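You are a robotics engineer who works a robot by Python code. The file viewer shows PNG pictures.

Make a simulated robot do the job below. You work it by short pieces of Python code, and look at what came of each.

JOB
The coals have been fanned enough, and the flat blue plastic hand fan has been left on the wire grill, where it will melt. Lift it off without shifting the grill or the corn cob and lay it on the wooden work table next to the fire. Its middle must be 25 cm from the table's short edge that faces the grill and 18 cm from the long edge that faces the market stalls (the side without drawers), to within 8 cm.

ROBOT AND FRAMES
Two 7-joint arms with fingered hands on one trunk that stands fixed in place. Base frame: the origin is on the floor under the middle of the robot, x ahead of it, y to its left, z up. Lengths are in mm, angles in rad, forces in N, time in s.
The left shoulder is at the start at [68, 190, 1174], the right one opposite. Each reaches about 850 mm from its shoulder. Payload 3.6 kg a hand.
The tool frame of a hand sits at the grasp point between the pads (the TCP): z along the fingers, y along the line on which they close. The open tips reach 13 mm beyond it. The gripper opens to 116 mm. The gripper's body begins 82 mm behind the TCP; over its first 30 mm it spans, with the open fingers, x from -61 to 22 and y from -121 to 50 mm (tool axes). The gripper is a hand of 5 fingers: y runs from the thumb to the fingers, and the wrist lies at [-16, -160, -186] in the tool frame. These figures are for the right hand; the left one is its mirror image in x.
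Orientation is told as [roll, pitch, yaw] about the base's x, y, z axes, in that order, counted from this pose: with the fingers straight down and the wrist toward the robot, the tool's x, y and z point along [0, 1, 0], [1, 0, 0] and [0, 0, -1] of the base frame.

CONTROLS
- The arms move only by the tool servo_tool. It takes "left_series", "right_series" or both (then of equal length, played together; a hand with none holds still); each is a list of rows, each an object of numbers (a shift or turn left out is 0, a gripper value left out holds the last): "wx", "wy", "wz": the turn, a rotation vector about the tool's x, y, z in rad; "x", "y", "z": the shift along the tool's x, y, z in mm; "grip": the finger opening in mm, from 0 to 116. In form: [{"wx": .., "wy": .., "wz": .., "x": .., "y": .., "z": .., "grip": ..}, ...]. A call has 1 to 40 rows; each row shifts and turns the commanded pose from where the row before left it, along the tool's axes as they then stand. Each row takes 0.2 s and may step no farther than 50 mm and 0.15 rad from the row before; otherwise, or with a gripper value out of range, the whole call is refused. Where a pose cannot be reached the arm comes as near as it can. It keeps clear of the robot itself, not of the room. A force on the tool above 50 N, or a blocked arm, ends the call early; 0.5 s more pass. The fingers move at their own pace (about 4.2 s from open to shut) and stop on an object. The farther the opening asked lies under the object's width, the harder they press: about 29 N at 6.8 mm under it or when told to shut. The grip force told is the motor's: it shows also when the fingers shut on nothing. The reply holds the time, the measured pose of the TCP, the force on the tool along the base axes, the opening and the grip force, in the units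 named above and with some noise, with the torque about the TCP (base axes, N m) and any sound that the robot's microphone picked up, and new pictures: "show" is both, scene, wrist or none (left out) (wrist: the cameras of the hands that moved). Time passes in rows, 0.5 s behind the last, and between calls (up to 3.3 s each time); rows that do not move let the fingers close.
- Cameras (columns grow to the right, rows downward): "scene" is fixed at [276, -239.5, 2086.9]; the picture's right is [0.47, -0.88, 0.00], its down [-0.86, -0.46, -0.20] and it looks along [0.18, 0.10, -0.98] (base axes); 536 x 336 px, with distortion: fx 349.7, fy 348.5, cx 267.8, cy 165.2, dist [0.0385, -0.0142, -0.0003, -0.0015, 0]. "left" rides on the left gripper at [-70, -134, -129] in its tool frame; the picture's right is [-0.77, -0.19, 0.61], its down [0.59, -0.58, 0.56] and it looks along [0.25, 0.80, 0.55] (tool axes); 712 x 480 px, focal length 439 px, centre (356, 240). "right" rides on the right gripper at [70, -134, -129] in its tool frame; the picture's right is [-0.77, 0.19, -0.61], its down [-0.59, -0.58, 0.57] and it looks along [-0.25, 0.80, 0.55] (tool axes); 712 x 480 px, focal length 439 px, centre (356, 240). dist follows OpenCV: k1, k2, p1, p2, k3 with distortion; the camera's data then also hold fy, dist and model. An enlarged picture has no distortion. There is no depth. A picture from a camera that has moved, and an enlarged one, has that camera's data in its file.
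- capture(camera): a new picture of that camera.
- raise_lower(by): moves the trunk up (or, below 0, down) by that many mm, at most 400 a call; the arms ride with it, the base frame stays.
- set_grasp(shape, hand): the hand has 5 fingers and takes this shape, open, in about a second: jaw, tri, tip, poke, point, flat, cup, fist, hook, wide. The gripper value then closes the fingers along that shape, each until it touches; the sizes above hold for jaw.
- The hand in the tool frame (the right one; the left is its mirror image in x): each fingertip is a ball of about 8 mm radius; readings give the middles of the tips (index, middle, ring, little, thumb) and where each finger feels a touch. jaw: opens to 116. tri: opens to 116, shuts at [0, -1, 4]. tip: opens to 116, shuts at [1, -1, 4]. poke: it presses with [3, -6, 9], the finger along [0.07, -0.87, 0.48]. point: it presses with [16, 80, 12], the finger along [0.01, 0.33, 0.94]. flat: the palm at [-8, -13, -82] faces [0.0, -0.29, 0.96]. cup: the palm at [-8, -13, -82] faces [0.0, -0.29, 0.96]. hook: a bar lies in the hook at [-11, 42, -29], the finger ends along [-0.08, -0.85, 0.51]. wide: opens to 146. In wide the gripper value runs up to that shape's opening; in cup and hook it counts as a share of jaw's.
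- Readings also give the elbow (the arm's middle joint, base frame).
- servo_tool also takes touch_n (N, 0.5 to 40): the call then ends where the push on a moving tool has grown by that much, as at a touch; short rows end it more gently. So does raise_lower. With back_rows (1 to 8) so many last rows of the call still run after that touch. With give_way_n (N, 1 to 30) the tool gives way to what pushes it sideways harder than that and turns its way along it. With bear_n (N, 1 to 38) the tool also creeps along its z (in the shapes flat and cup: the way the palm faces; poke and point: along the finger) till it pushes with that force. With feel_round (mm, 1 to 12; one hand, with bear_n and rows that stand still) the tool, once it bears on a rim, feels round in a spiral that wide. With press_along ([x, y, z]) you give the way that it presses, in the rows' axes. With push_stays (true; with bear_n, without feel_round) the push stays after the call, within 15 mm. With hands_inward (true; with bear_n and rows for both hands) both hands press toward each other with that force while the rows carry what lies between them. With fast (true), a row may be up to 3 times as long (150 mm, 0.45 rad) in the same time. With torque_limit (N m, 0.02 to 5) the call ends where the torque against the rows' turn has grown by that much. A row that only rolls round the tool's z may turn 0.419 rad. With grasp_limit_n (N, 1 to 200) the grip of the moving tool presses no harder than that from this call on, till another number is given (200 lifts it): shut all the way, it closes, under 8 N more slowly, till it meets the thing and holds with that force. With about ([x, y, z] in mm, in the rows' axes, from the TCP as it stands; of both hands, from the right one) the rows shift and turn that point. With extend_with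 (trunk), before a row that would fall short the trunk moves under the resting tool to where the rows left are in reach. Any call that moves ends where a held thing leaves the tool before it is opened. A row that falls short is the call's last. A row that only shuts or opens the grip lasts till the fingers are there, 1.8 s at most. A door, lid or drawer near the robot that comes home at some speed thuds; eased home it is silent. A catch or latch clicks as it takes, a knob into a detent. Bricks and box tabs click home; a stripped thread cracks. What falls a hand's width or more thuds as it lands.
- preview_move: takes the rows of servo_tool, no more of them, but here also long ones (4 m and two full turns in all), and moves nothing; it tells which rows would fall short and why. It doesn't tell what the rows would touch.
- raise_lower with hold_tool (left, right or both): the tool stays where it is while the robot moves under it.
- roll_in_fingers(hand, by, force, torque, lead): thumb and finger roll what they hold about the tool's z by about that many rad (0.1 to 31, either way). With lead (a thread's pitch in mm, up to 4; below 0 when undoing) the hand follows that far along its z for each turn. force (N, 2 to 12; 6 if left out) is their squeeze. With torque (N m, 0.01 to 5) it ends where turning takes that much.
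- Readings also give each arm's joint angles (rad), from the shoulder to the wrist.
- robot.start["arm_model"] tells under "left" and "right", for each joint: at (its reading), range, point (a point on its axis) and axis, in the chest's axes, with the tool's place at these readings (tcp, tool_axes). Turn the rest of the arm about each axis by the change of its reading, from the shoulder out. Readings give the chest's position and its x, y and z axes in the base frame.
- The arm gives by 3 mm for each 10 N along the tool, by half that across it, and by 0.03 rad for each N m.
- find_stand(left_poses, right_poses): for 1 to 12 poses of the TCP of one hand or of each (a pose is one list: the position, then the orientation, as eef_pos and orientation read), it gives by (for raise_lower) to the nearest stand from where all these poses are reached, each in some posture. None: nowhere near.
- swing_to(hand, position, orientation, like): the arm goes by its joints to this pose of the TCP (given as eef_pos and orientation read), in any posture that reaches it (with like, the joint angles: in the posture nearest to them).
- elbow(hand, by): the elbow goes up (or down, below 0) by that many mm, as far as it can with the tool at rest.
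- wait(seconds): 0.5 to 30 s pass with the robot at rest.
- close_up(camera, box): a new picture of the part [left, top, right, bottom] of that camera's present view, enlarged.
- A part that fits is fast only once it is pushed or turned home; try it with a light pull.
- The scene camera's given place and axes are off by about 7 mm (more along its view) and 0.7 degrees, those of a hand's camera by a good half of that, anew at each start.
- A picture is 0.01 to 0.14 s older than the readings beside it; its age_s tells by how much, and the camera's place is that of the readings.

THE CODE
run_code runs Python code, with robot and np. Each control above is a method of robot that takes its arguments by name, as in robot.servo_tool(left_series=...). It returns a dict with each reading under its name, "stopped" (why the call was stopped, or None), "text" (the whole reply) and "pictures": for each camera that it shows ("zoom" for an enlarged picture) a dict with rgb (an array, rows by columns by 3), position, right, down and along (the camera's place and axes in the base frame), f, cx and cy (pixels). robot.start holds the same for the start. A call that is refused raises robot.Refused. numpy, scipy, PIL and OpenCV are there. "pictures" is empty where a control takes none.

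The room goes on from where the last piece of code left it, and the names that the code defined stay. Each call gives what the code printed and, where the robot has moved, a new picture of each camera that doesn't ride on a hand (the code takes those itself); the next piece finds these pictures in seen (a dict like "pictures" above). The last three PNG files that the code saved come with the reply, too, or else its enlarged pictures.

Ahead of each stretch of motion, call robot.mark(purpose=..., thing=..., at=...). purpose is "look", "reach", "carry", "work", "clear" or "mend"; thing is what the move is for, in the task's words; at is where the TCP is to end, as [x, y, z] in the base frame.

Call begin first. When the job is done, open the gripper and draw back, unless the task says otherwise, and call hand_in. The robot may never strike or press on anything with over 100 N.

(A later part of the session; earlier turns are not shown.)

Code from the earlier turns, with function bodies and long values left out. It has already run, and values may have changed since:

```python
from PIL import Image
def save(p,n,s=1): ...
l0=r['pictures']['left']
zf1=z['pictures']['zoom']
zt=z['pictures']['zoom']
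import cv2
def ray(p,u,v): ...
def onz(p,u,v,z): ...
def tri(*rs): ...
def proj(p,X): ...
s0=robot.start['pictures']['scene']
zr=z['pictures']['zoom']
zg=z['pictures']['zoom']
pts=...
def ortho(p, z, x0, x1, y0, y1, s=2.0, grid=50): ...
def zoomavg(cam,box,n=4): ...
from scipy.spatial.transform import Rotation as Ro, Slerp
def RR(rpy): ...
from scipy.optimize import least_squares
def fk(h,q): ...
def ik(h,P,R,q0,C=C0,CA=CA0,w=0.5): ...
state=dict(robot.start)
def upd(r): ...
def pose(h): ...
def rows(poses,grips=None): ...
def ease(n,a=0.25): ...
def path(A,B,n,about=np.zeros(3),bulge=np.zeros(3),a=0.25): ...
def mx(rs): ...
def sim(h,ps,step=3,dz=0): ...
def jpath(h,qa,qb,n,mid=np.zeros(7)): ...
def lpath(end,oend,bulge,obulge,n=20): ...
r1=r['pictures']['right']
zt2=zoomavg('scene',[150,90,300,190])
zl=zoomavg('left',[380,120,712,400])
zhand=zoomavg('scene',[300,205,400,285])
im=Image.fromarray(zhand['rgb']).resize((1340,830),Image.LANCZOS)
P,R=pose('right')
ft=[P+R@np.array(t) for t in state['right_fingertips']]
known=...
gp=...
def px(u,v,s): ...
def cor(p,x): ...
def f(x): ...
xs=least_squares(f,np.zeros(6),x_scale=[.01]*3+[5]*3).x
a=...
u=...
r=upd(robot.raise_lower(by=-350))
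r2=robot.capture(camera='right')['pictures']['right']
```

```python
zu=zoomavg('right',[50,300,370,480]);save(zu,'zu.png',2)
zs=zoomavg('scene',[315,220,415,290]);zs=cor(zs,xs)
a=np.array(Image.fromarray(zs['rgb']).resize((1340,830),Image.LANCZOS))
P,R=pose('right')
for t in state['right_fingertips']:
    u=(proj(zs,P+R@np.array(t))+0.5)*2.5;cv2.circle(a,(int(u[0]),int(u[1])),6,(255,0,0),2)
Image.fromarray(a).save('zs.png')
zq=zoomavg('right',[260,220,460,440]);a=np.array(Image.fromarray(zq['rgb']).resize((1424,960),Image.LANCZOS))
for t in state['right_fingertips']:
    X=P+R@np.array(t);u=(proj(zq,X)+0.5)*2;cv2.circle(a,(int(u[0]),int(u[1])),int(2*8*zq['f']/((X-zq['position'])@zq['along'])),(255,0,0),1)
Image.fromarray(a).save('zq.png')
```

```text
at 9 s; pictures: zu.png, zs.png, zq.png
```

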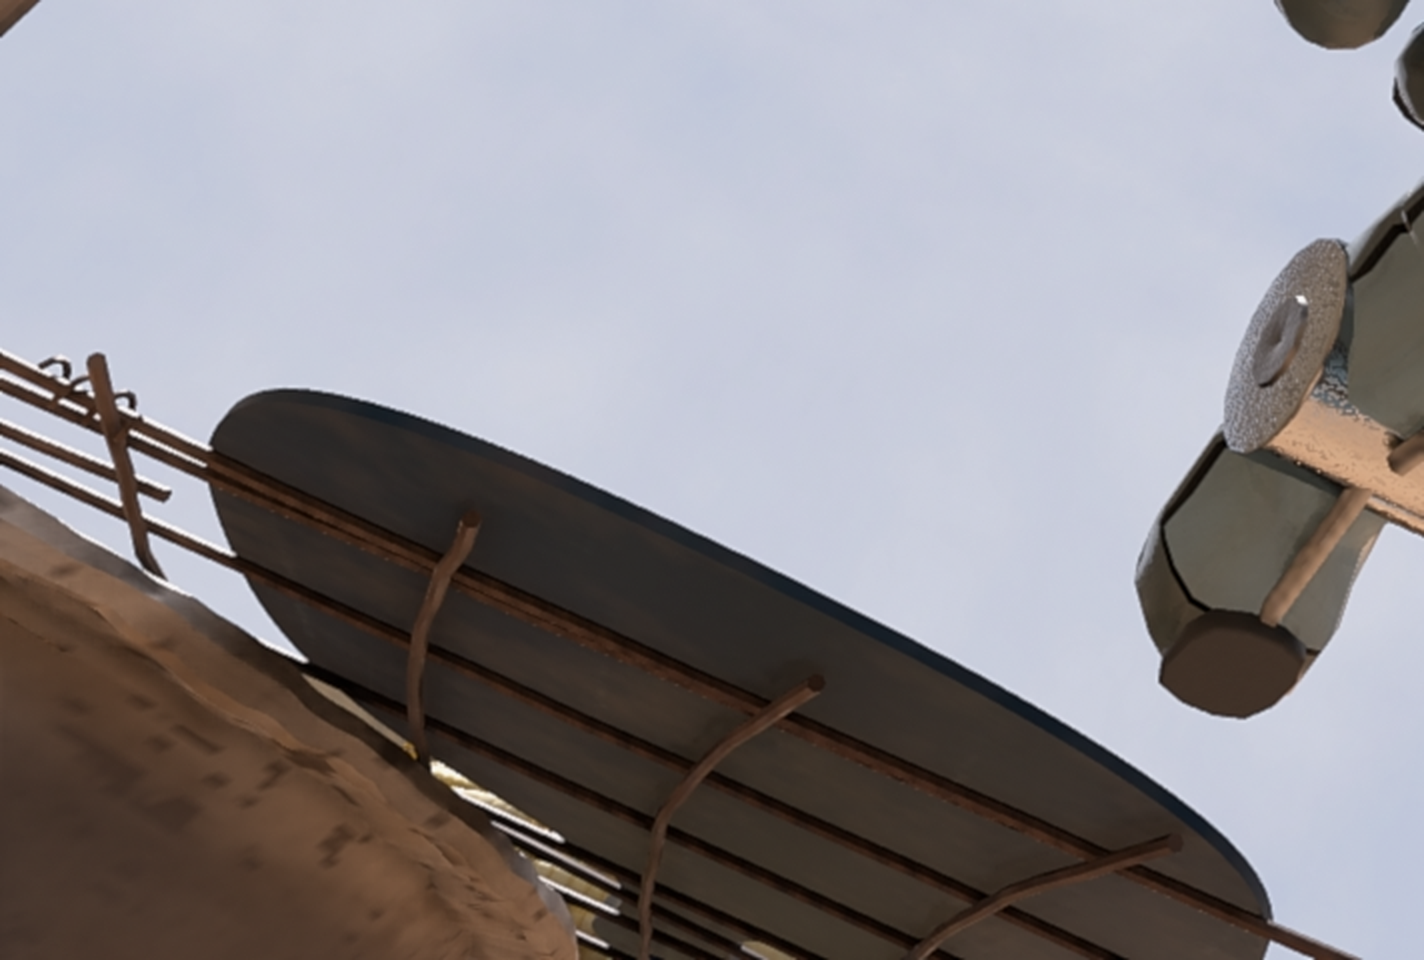

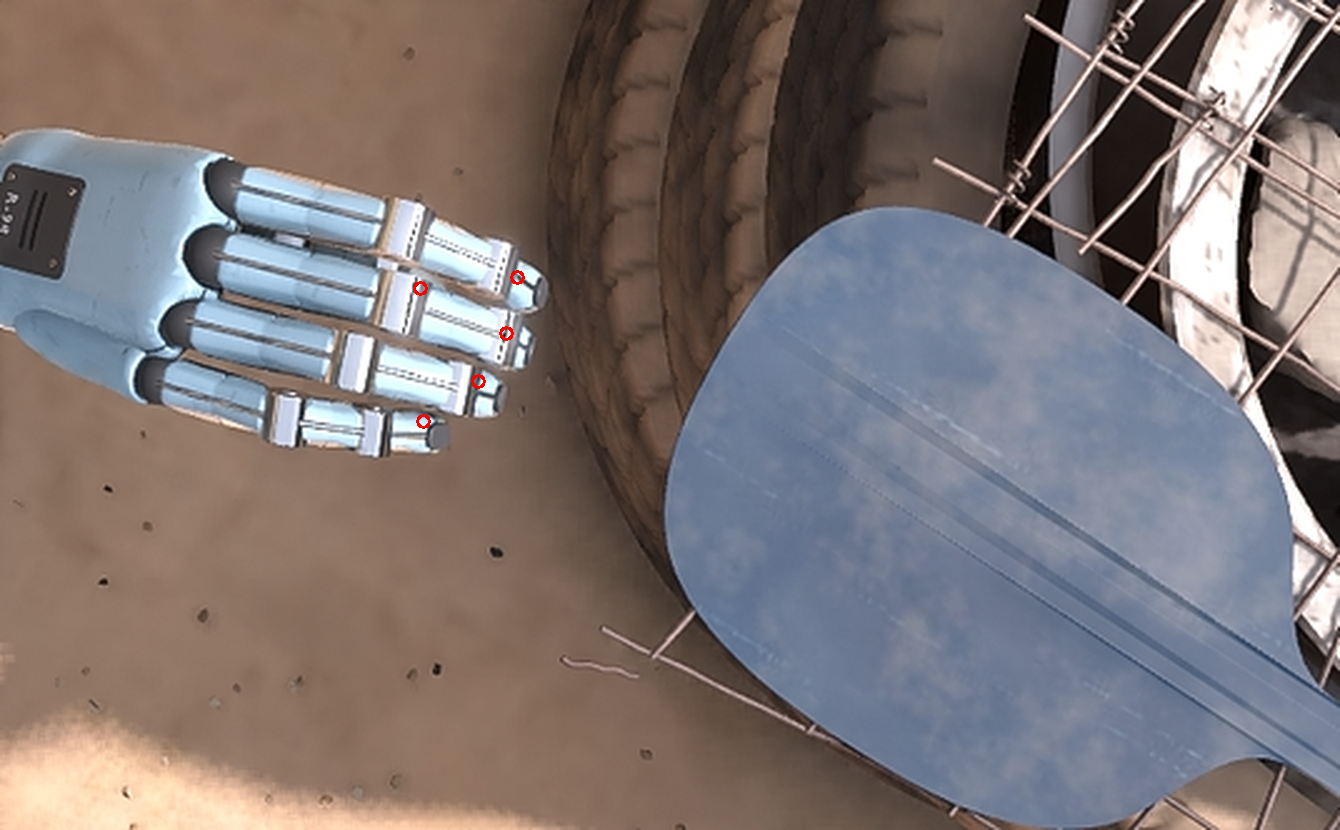

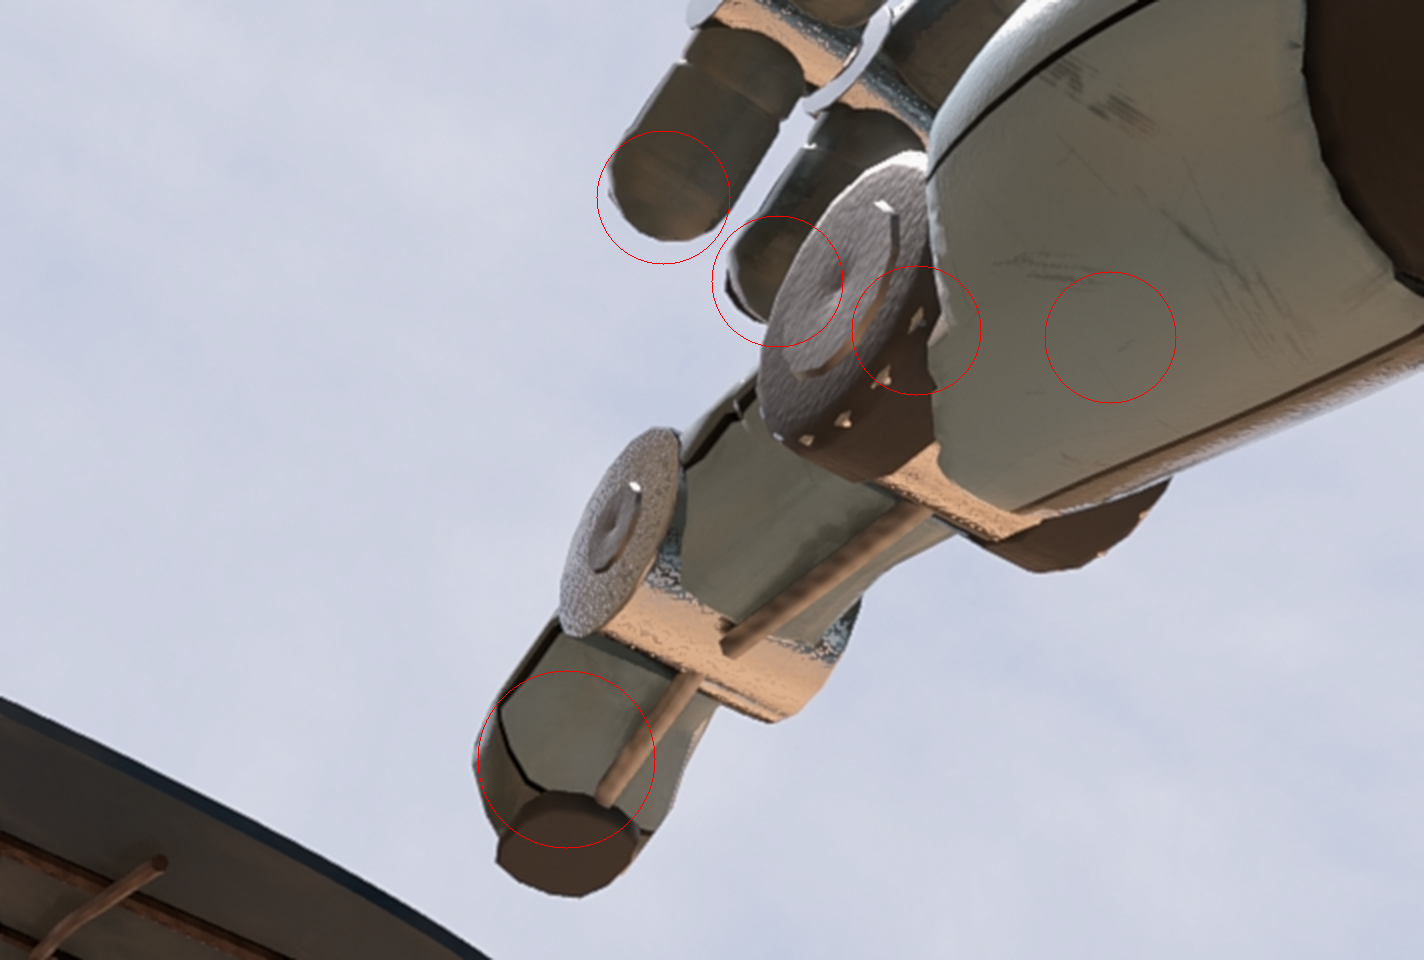

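```python
def uncor(p):
    q=dict(p)
    for k in ('position','right','down','along'): q[k]=s0[k]
    return q
zs0=uncor(zs)
P,R=pose('right');ft=[P+R@np.array(t) for t in state['right_fingertips']]
known+= [(zs0,519,286,ft[0]),(zs0,507,343,ft[1]),(zs0,479,391,ft[2]),(zs0,424,431,ft[3])]
xs=least_squares(f,xs,x_scale=[.01]*3+[5]*3).x;print(xs)
zs=cor(zs0,xs)
print(tri(ray(zu,*px(97,360,2)),ray(zs,*px(934,160,2.5))))
print(tri(ray(zu,*px(169,494,2)),ray(zs,*px(1081,252,2.5))))
# outline in the scene
def bluemask(p):
    a=p['rgb'].astype(int);m=((a[...,2]-a[...,0])>15).astype('uint8')
    m=cv2.morphologyEx(m,cv2.MORPH_OPEN,np.ones((5,5),'uint8'))
    cs,_=cv2.findContours(m,cv2.RETR_EXTERNAL,cv2.CHAIN_APPROX_NONE);return max(cs,key=cv2.contourArea)[:,0]
zc=cor(zf1,xs);ct=bluemask(zc)
a=np.array(Image.fromarray(zu['rgb']).resize((1424,960),Image.LANCZOS))
for zz,col in ((660,(255,0,0)),(665,(0,255,0)),(670,(0,0,255))):
    for u,v in ct[::3]:
        w=(proj(zu,onz(zc,u,v,zz))+.5)*2;cv2.circle(a,(int(w[0]),int(w[1])),1,col,-1)
Image.fromarray(a).save('ov.png')
```

```text
[ 0.016  0.002 -0.002  1.328  2.436  4.902]
(array([ 537.909, -643.407,  661.284]), [2.2338474256544654, 2.233847425654454])
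(array([ 532.971, -698.816,  663.09 ]), [1.8550264466402686, 1.855026446640235])
at 9 s; pictures: ov.png
```

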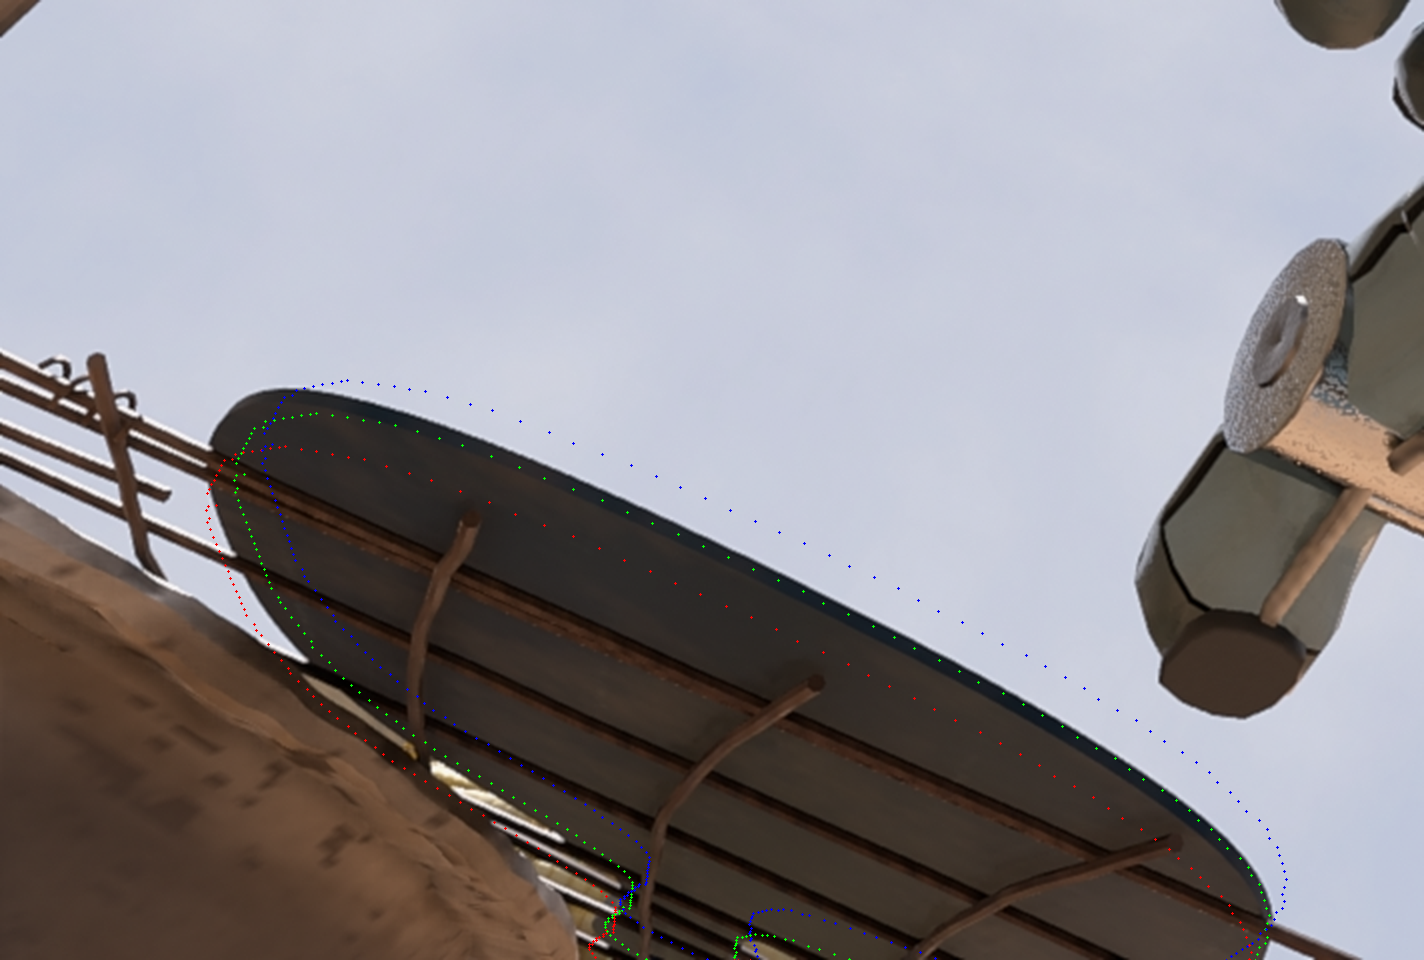

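```python
for n,(u,v,z_) in dict(w0=(97,360,660.5),w1=(471,521,660.5),w2=(816,683,660.5),w3=(1176,843,660.5),x1=(450,565,663),x15=(620,640,663),x2=(770,712,663),x25=(940,792,663),x3=(1110,862,663),e1=(560,481,664),e2=(680,539,664),e3=(800,600,664),e4=(1000,706,664),e5=(1150,798,664),t2=(685,529,666)).items():
    print(n,onz(zu,*px(u,v,2),z_).round(1))
Image.fromarray(np.clip(ortho(zu,663,340,560,-760,-570,4,20).astype(float)*1.8,0,255).astype('uint8')).save('ou.png')
out=np.array([onz(zc,u,v,666) for u,v in ct]);M=cv2.moments(out[:,:2].astype('f4'));print(M['m00'],M['m10']/M['m00'],M['m01']/M['m00'])
for n in ('tip_axis','hole','hend'): print(n,onz(zc,*px(*pts[n],2.5),666))
```

```text
w0 [ 538.9 -638.9  660.5]
w1 [ 485.4 -627.1  660.5]
w2 [ 436.1 -621.7  660.5]
w3 [ 385.7 -612.5  660.5]
x1 [ 488.4 -660.7  663. ]
x15 [ 461.9 -655.6  663. ]
x2 [ 438.3 -653.8  663. ]
x25 [ 411.5 -651.   663. ]
x3 [ 386.1 -643.6  663. ]
e1 [ 476.7 -607.4  664. ]
e2 [ 460.3 -606.2  664. ]
e3 [ 443.6 -605.9  664. ]
e4 [ 414.9 -607.1  664. ]
e5 [ 391.1 -612.7  664. ]
t2 [ 460.5 -608.3  666. ]
32317.57639075257 435.4190745895435 -717.5001287448504
tip_axis [ 450.235 -607.436  666.   ]
hole [ 421.116 -887.666  666.   ]
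hend [ 417.198 -904.014  666.   ]
at 9 s; pictures: ou.png
```

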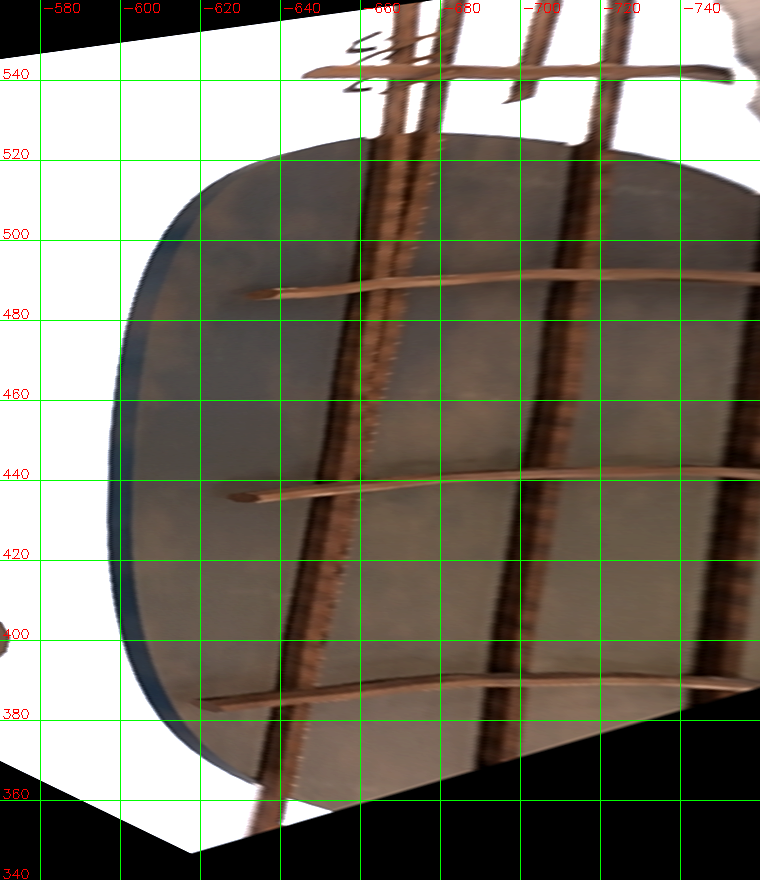

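```python
Rg=RR([0,-np.pi/2,-1.38]);Pg=np.array([460,-629,668.])
ps=path(pose('right'),(Pg,Rg),9,bulge=[8,0,-5],a=0.35);rs=rows(ps,[44]*10);print(mx(rs))
t=robot.preview_move(right_series=rs)['text'];print(t)
if t.startswith('every'):
    robot.mark(purpose='reach',thing='blue plastic hand fan',at=Pg.tolist())
    r=upd(robot.servo_tool(right_series=rs));print(r['text'])
    r3=zoomavg('right',[110,200,520,480]);save(r3,'r3.png',2)
```

```text
(np.float64(22.210190309988732), np.float64(0.0367204159829099))
every row is in reach
right fingertips at the last pose, as now bent (base frame): [[467.0, -632.0, 701.0], [449.0, -635.0, 702.0], [431.0, -632.0, 703.0], [411.0, -620.0, 705.0], [459.0, -633.0, 629.0]]
clock: 11.5
left_eef_pos: [259.8, 480.3, 741.1]
left_orientation: [0.005, -0.397, -0.303]
left_contact_force: [-0.5, -0.8, 0.8]
left_wrist_torque: [0.0, 0.03, 0.03]
left_width: 115.8
left_finger_force: 0.1
left_shape: jaw
left_fingertips: [[-9.6, 66.1, 4.6], [11.0, 66.1, 4.8], [28.6, 66.3, -0.6], [43.8, 65.8, -20.2], [0.4, -66.7, 4.0]]
left_joint angles: [-0.295, 0.511, 1.815, 1.932, 2.26, -1.632, -0.768]
left_elbow: [-37.7, 364.1, 659.3]
right_eef_pos: [458.5, -627.7, 667.2]
right_orientation: [0.5, -1.567, -1.879]
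right_contact_force: [-0.2, -1.0, -0.3]
right_wrist_torque: [0.0, -0.03, 0.02]
right_width: 44.2
right_finger_force: 0.1
right_shape: jaw
right_fingertips: [[7.7, 30.5, 5.4], [-10.1, 29.0, 4.2], [-27.3, 30.9, -1.7], [-44.0, 32.1, -17.5], [-1.2, -30.3, 5.1]]
right_joint angles: [0.223, 0.613, 0.353, 1.632, -1.805, -1.398, 1.925]
right_elbow: [134.5, -374.7, 557.3]
right joints allow a turn about the tool's z of: [4.712, -4.887]
trunk travel left (down, up): [-13.0, 750.0]
chest position: [161.9, 0.3, 820.8]
chest axes: [[0.8424, 0.0, -0.5388], [0.0, 1.0, 0.0], [0.5388, 0.0, 0.8424]]
at 12 s; pictures: scene, r3.png
```

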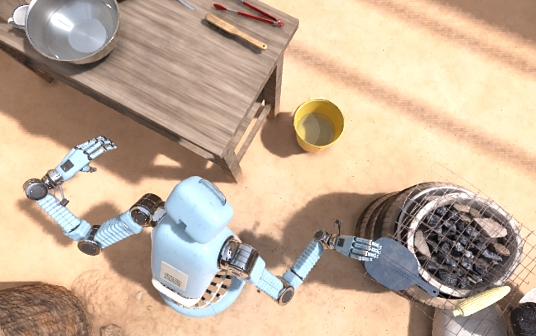

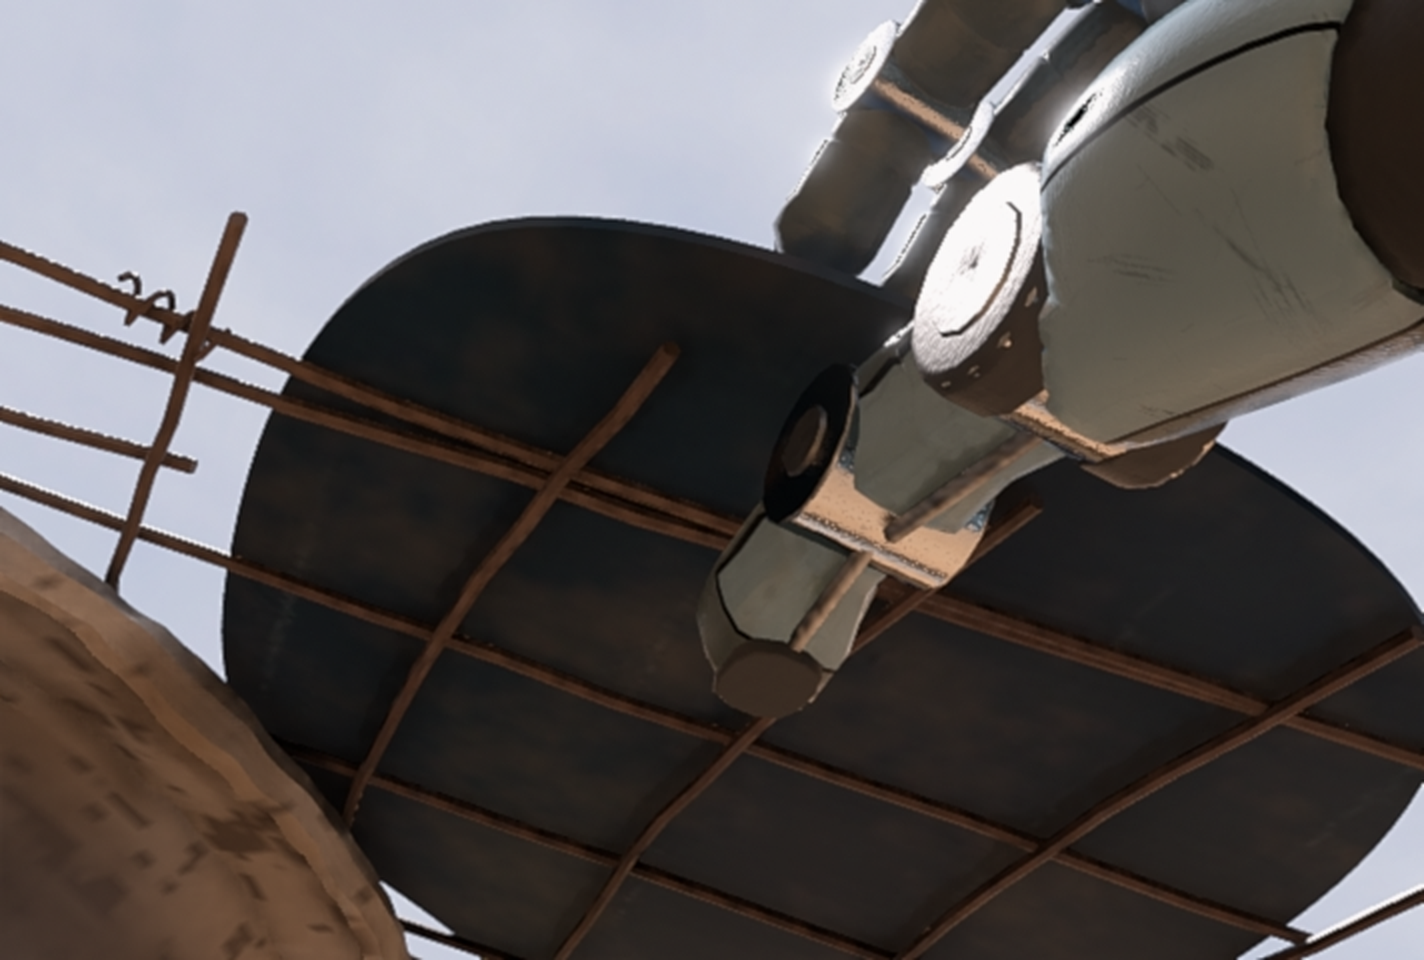

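```python
P,R=pose('right')
for n,a,b in [('w0',(97,360),(237,218)),('w1',(471,521),(671,349)),('w2',(816,683),(1035,508)),('s',(169,494),(196,465)),('w3',(1176,843),(1420,635))]:
    X,e=tri(ray(zu,*px(*a,2)),ray(r3,*px(*b,2)));print(n,X.round(1),np.round(e,1),'tool',(R.T@(X-P)).round(1))
for n,(u,v,z_) in dict(edge=(850,287,664),wire=(735,522,663),wire2=(950,600,663)).items():
    X=onz(r3,*px(u,v,2),z_);print(n,X.round(1),(R.T@(X-P)).round(1))
```

```text
w0 [ 539.  -638.9  660.5] [0.2 0.2] tool [76.9 -6.7 26.4]
w1 [ 484.8 -623.2  659.4] [0.1 0.1] tool [26.7 -7.8  0.6]
w2 [ 435.9 -618.3  659.3] [0.6 0.6] tool [-20.4  -8.  -13.5]
s [ 533.9 -694.7  662.5] [0.1 0.1] tool [61.3 -4.6 80.1]
w3 [ 386.9 -606.4  658.5] [0.4 0.4] tool [-66.2  -8.7 -34.5]
edge [ 470.3 -604.6  664. ] [ 15.9  -3.3 -20.4]
wire [ 463.6 -651.9  663. ] [ 0.4 -4.1 24.7]
wire2 [ 432.4 -646.4  663. ] [-29.2  -4.1  13.3]
at 12 s; pictures: none, as the robot has not moved
```

```python
def show(r): print('stopped',r['stopped']);print('\n'.join(l for l in r['text'].split('\n') if not l.startswith('left')))
robot.mark(purpose='reach',thing='blue plastic hand fan',at=Pg.tolist())
r=upd(robot.servo_tool(right_series=[dict(grip=0),dict(),dict()]));show(r)
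r4=zoomavg('right',[110,200,520,480]);save(r4,'r4.png',2)
z=zoomavg('scene',[345,160,536,336]);save(z,'z6.png',2)
```

```text
stopped None
clock: 14.0
right_eef_pos: [458.2, -627.7, 666.9]
right_orientation: [-0.533, -1.564, -0.851]
right_contact_force: [0.4, -0.2, 0.1]
right_mean force: [-0.13, 0.08, 0.08]
right_wrist_torque: [-0.03, 0.1, -0.02]
right_width: 0.0
right_finger_force: 29.0
right_shape: jaw
right_fingertips: [[8.9, 5.4, 3.5], [-8.8, 5.8, 4.0], [-26.9, 5.1, 0.0], [-43.8, 4.8, -15.5], [-0.4, -8.8, 2.6]]
right_touch: [[9.5, -0.6, 3.5], [-7.2, -0.5, 7.3], [-27.1, -0.9, 0.0], [-43.9, -1.3, -16.2], [-0.1, -2.8, 2.8]]
right_joint angles: [0.222, 0.613, 0.353, 1.634, -1.803, -1.396, 1.92]
right_elbow: [134.5, -374.7, 557.3]
right joints allow a turn about the tool's z of: [4.712, -4.887]
trunk travel left (down, up): [-13.0, 750.0]
chest position: [161.9, 0.3, 820.8]
chest axes: [[0.8424, -0.0001, -0.5388], [0.0001, 1.0, -0.0001], [0.5388, 0.0, 0.8424]]
at 14 s; pictures: scene, r4.png, z6.png
```

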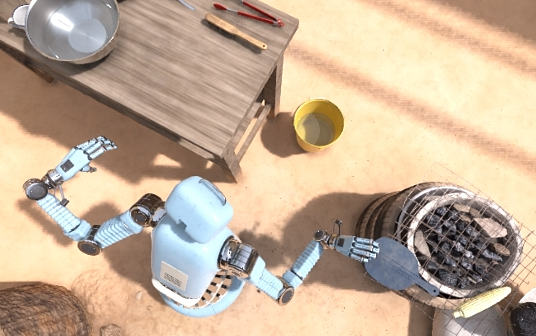

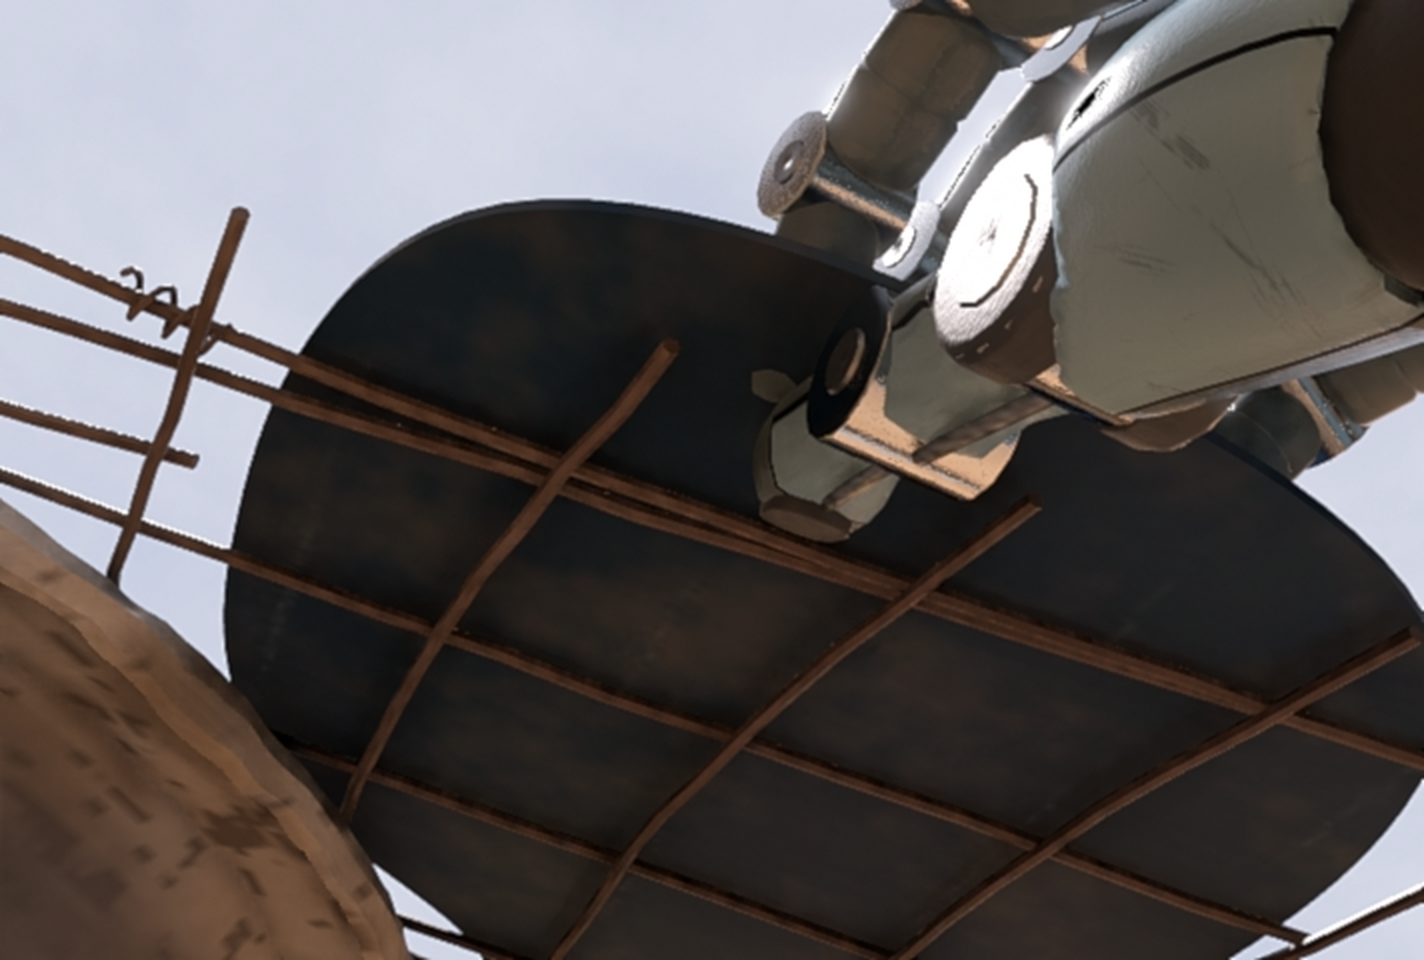

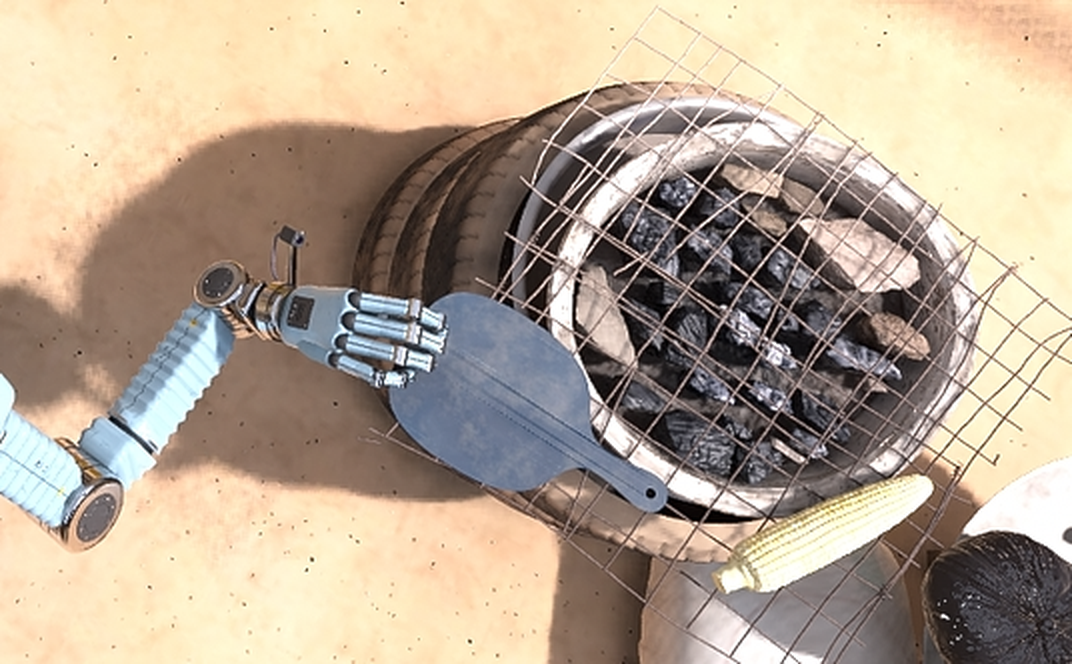

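```python
P,R=pose('right');Pgr,Rgr=P.copy(),R.copy()
fan_tool=(np.c_[out[:,:2]+[2,2],np.full(len(out),665.)]-P)@R
robot.mark(purpose='carry',thing='blue plastic hand fan',at=(P+[0,0,50]).tolist())
r=upd(robot.servo_tool(right_series=rows(path((P,R),(P+[0,0,50],R),7,a=0.4))));show(r)
r5=robot.capture(camera='right')['pictures']['right'];save(r5,'r5.png',1.8)
z7=cor(zoomavg('scene',[345,210,485,320]),xs)
def over(p,X,n,s=2):
    a=np.array(Image.fromarray(p['rgb'].astype('uint8')).resize((int(p['rgb'].shape[1]*s),int(p['rgb'].shape[0]*s)),Image.LANCZOS))
    for x in X:
        w=(proj(p,x)+.5)*s
        if abs(w).max()<1e4: cv2.circle(a,(int(w[0]),int(w[1])),1,(255,0,0),-1)
    Image.fromarray(a).save(n)
P,R=pose('right');over(z7,(fan_tool@R.T+P)[::4],'z7.png');over(r5,(fan_tool@R.T+P)[::4],'r5.png')
```

```text
stopped None
clock: 15.9
right_eef_pos: [457.9, -628.0, 715.3]
right_orientation: [0.174, -1.566, -1.557]
right_contact_force: [0.3, -0.2, 0.0]
right_wrist_torque: [0.05, 0.0, -0.03]
right_width: 0.0
right_finger_force: 29.0
right_shape: jaw
right_fingertips: [[7.5, 5.8, 4.0], [-8.4, 4.7, 3.3], [-26.8, 3.3, -1.3], [-44.4, 4.3, -15.5], [0.3, -6.9, 3.7]]
right_touch: [[9.2, 1.2, 4.1], [-7.7, -1.5, 2.6], [-25.9, -2.1, -2.3], [-42.5, -2.1, -17.3], [0.8, -1.8, 3.3]]
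right_joint angles: [0.187, 0.644, 0.422, 1.785, -1.724, -1.321, 1.799]
right_elbow: [122.4, -389.1, 570.8]
right joints allow a turn about the tool's z of: [4.538, -1.92]
trunk travel left (down, up): [-13.0, 750.0]
chest position: [162.0, 0.2, 820.8]
chest axes: [[0.8424, 0.0, -0.5389], [0.0, 1.0, 0.0001], [0.5389, -0.0001, 0.8424]]
at 16 s; pictures: scene, z7.png, r5.png
```

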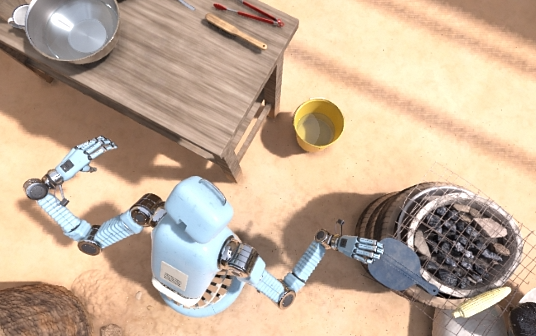

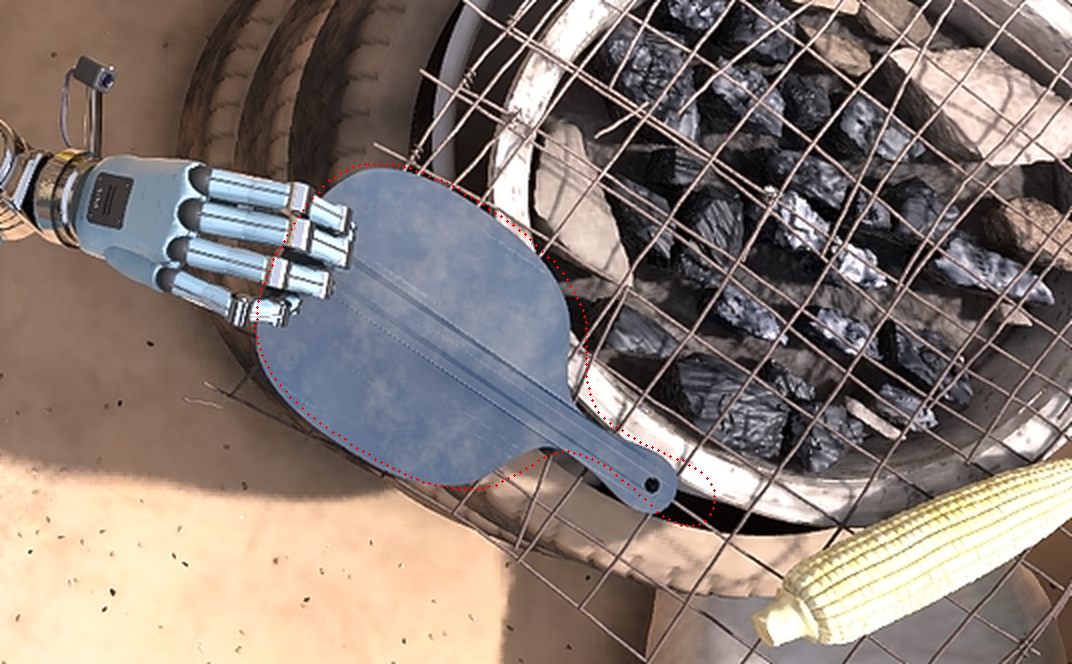

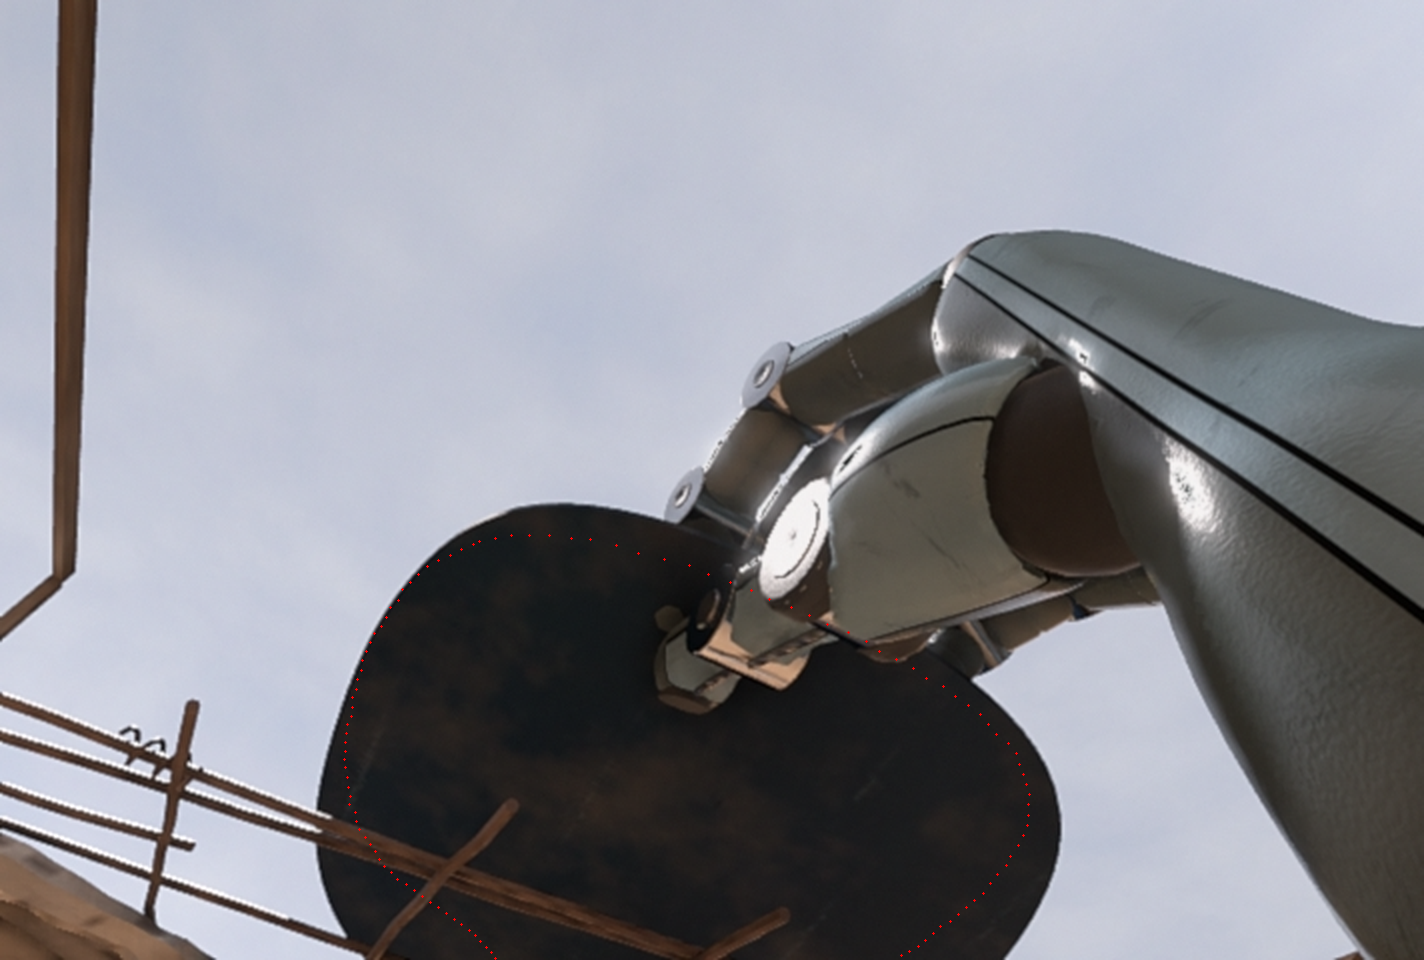

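```python
from scipy.spatial import cKDTree
a_=np.array(Image.fromarray(zc['rgb']).resize((1340,830),Image.LANCZOS))
for u,v in ct: cv2.circle(a_,(int((u+.5)*2.5),int((v+.5)*2.5)),1,(255,0,0),-1)
Image.fromarray(a_).save('ct.png')
hole_t=(np.r_[onz(zc,*px(*pts['hole'],2.5),666)[:2]+2,665]-Pgr)@Rgr
hend_t=(np.r_[onz(zc,*px(*pts['hend'],2.5),666)[:2]+2,665]-Pgr)@Rgr
tip_t=(np.r_[onz(zc,*px(*pts['tip_axis'],2.5),666)[:2]+2,665]-Pgr)@Rgr
print(hole_t,hend_t,tip_t)
def dens(X,k=4):
    return np.concatenate([X*(1-t)+np.roll(X,-1,0)*t for t in np.arange(k)/k])
FT=dens(fan_tool)
def projN(p,X):
    d=X-p['position'];z=np.maximum(d@p['along'],1);return np.c_[p['cx']+p['f']*(d@p['right'])/z,p['cy']+p['f']*(d@p['down'])/z]
def fitfan(edges,holes,x0=np.zeros(6)):
    P,R=pose('right')
    def W(x,X): return (X@Ro.from_rotvec(x[:3]).as_matrix().T+x[3:])@R.T+P
    def f(x):
        o=[]
        for p,uv in edges: o+=list(cKDTree(projN(p,W(x,FT))).query(uv)[0])
        for p,uv in holes: o+=list(2*(projN(p,W(x,hole_t[None]))[0]-uv))
        return np.r_[o,x[3:]*0.1]
    s=least_squares(f,x0,x_scale=[.01]*3+[1]*3,diff_step=None,loss='soft_l1')
    print('rot',s.x[:3],'shift',s.x[3:],'rms',np.sqrt(np.mean(s.fun**2)).round(2),'hend',W(s.x,hend_t),'tip',W(s.x,tip_t))
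    return s.x,W(s.x,fan_tool)
E=lambda L,s:np.array([px(u,v,s) for u,v in L])
x5,Wf=fitfan([(r5,E([(560,503),(620,509),(490,517),(420,565),(360,660),(325,770),(320,880),(990,695),(1040,755),(1060,830),(1040,910)],2)),(z7,E([(390,168),(470,193),(545,262),(569,340),(258,345),(310,425),(450,486),(550,448)],2))],[(z7,np.array(px(652,485,2)))],np.array([.15,0,0,0,0,0]))
over(r5,Wf[::4],'r5.png')
```

```text
[-82.377  -0.739 246.971] [-89.262  -0.673 262.307] [ -1.72   -2.04  -22.973]
rot [ 0.107 -0.003  0.084] shift [ 0.612  1.061 -5.438] rms 4.57 hend [ 418.981 -894.373  678.944] tip [ 451.639 -600.176  716.779]
at 16 s; pictures: ct.png, r5.png
```

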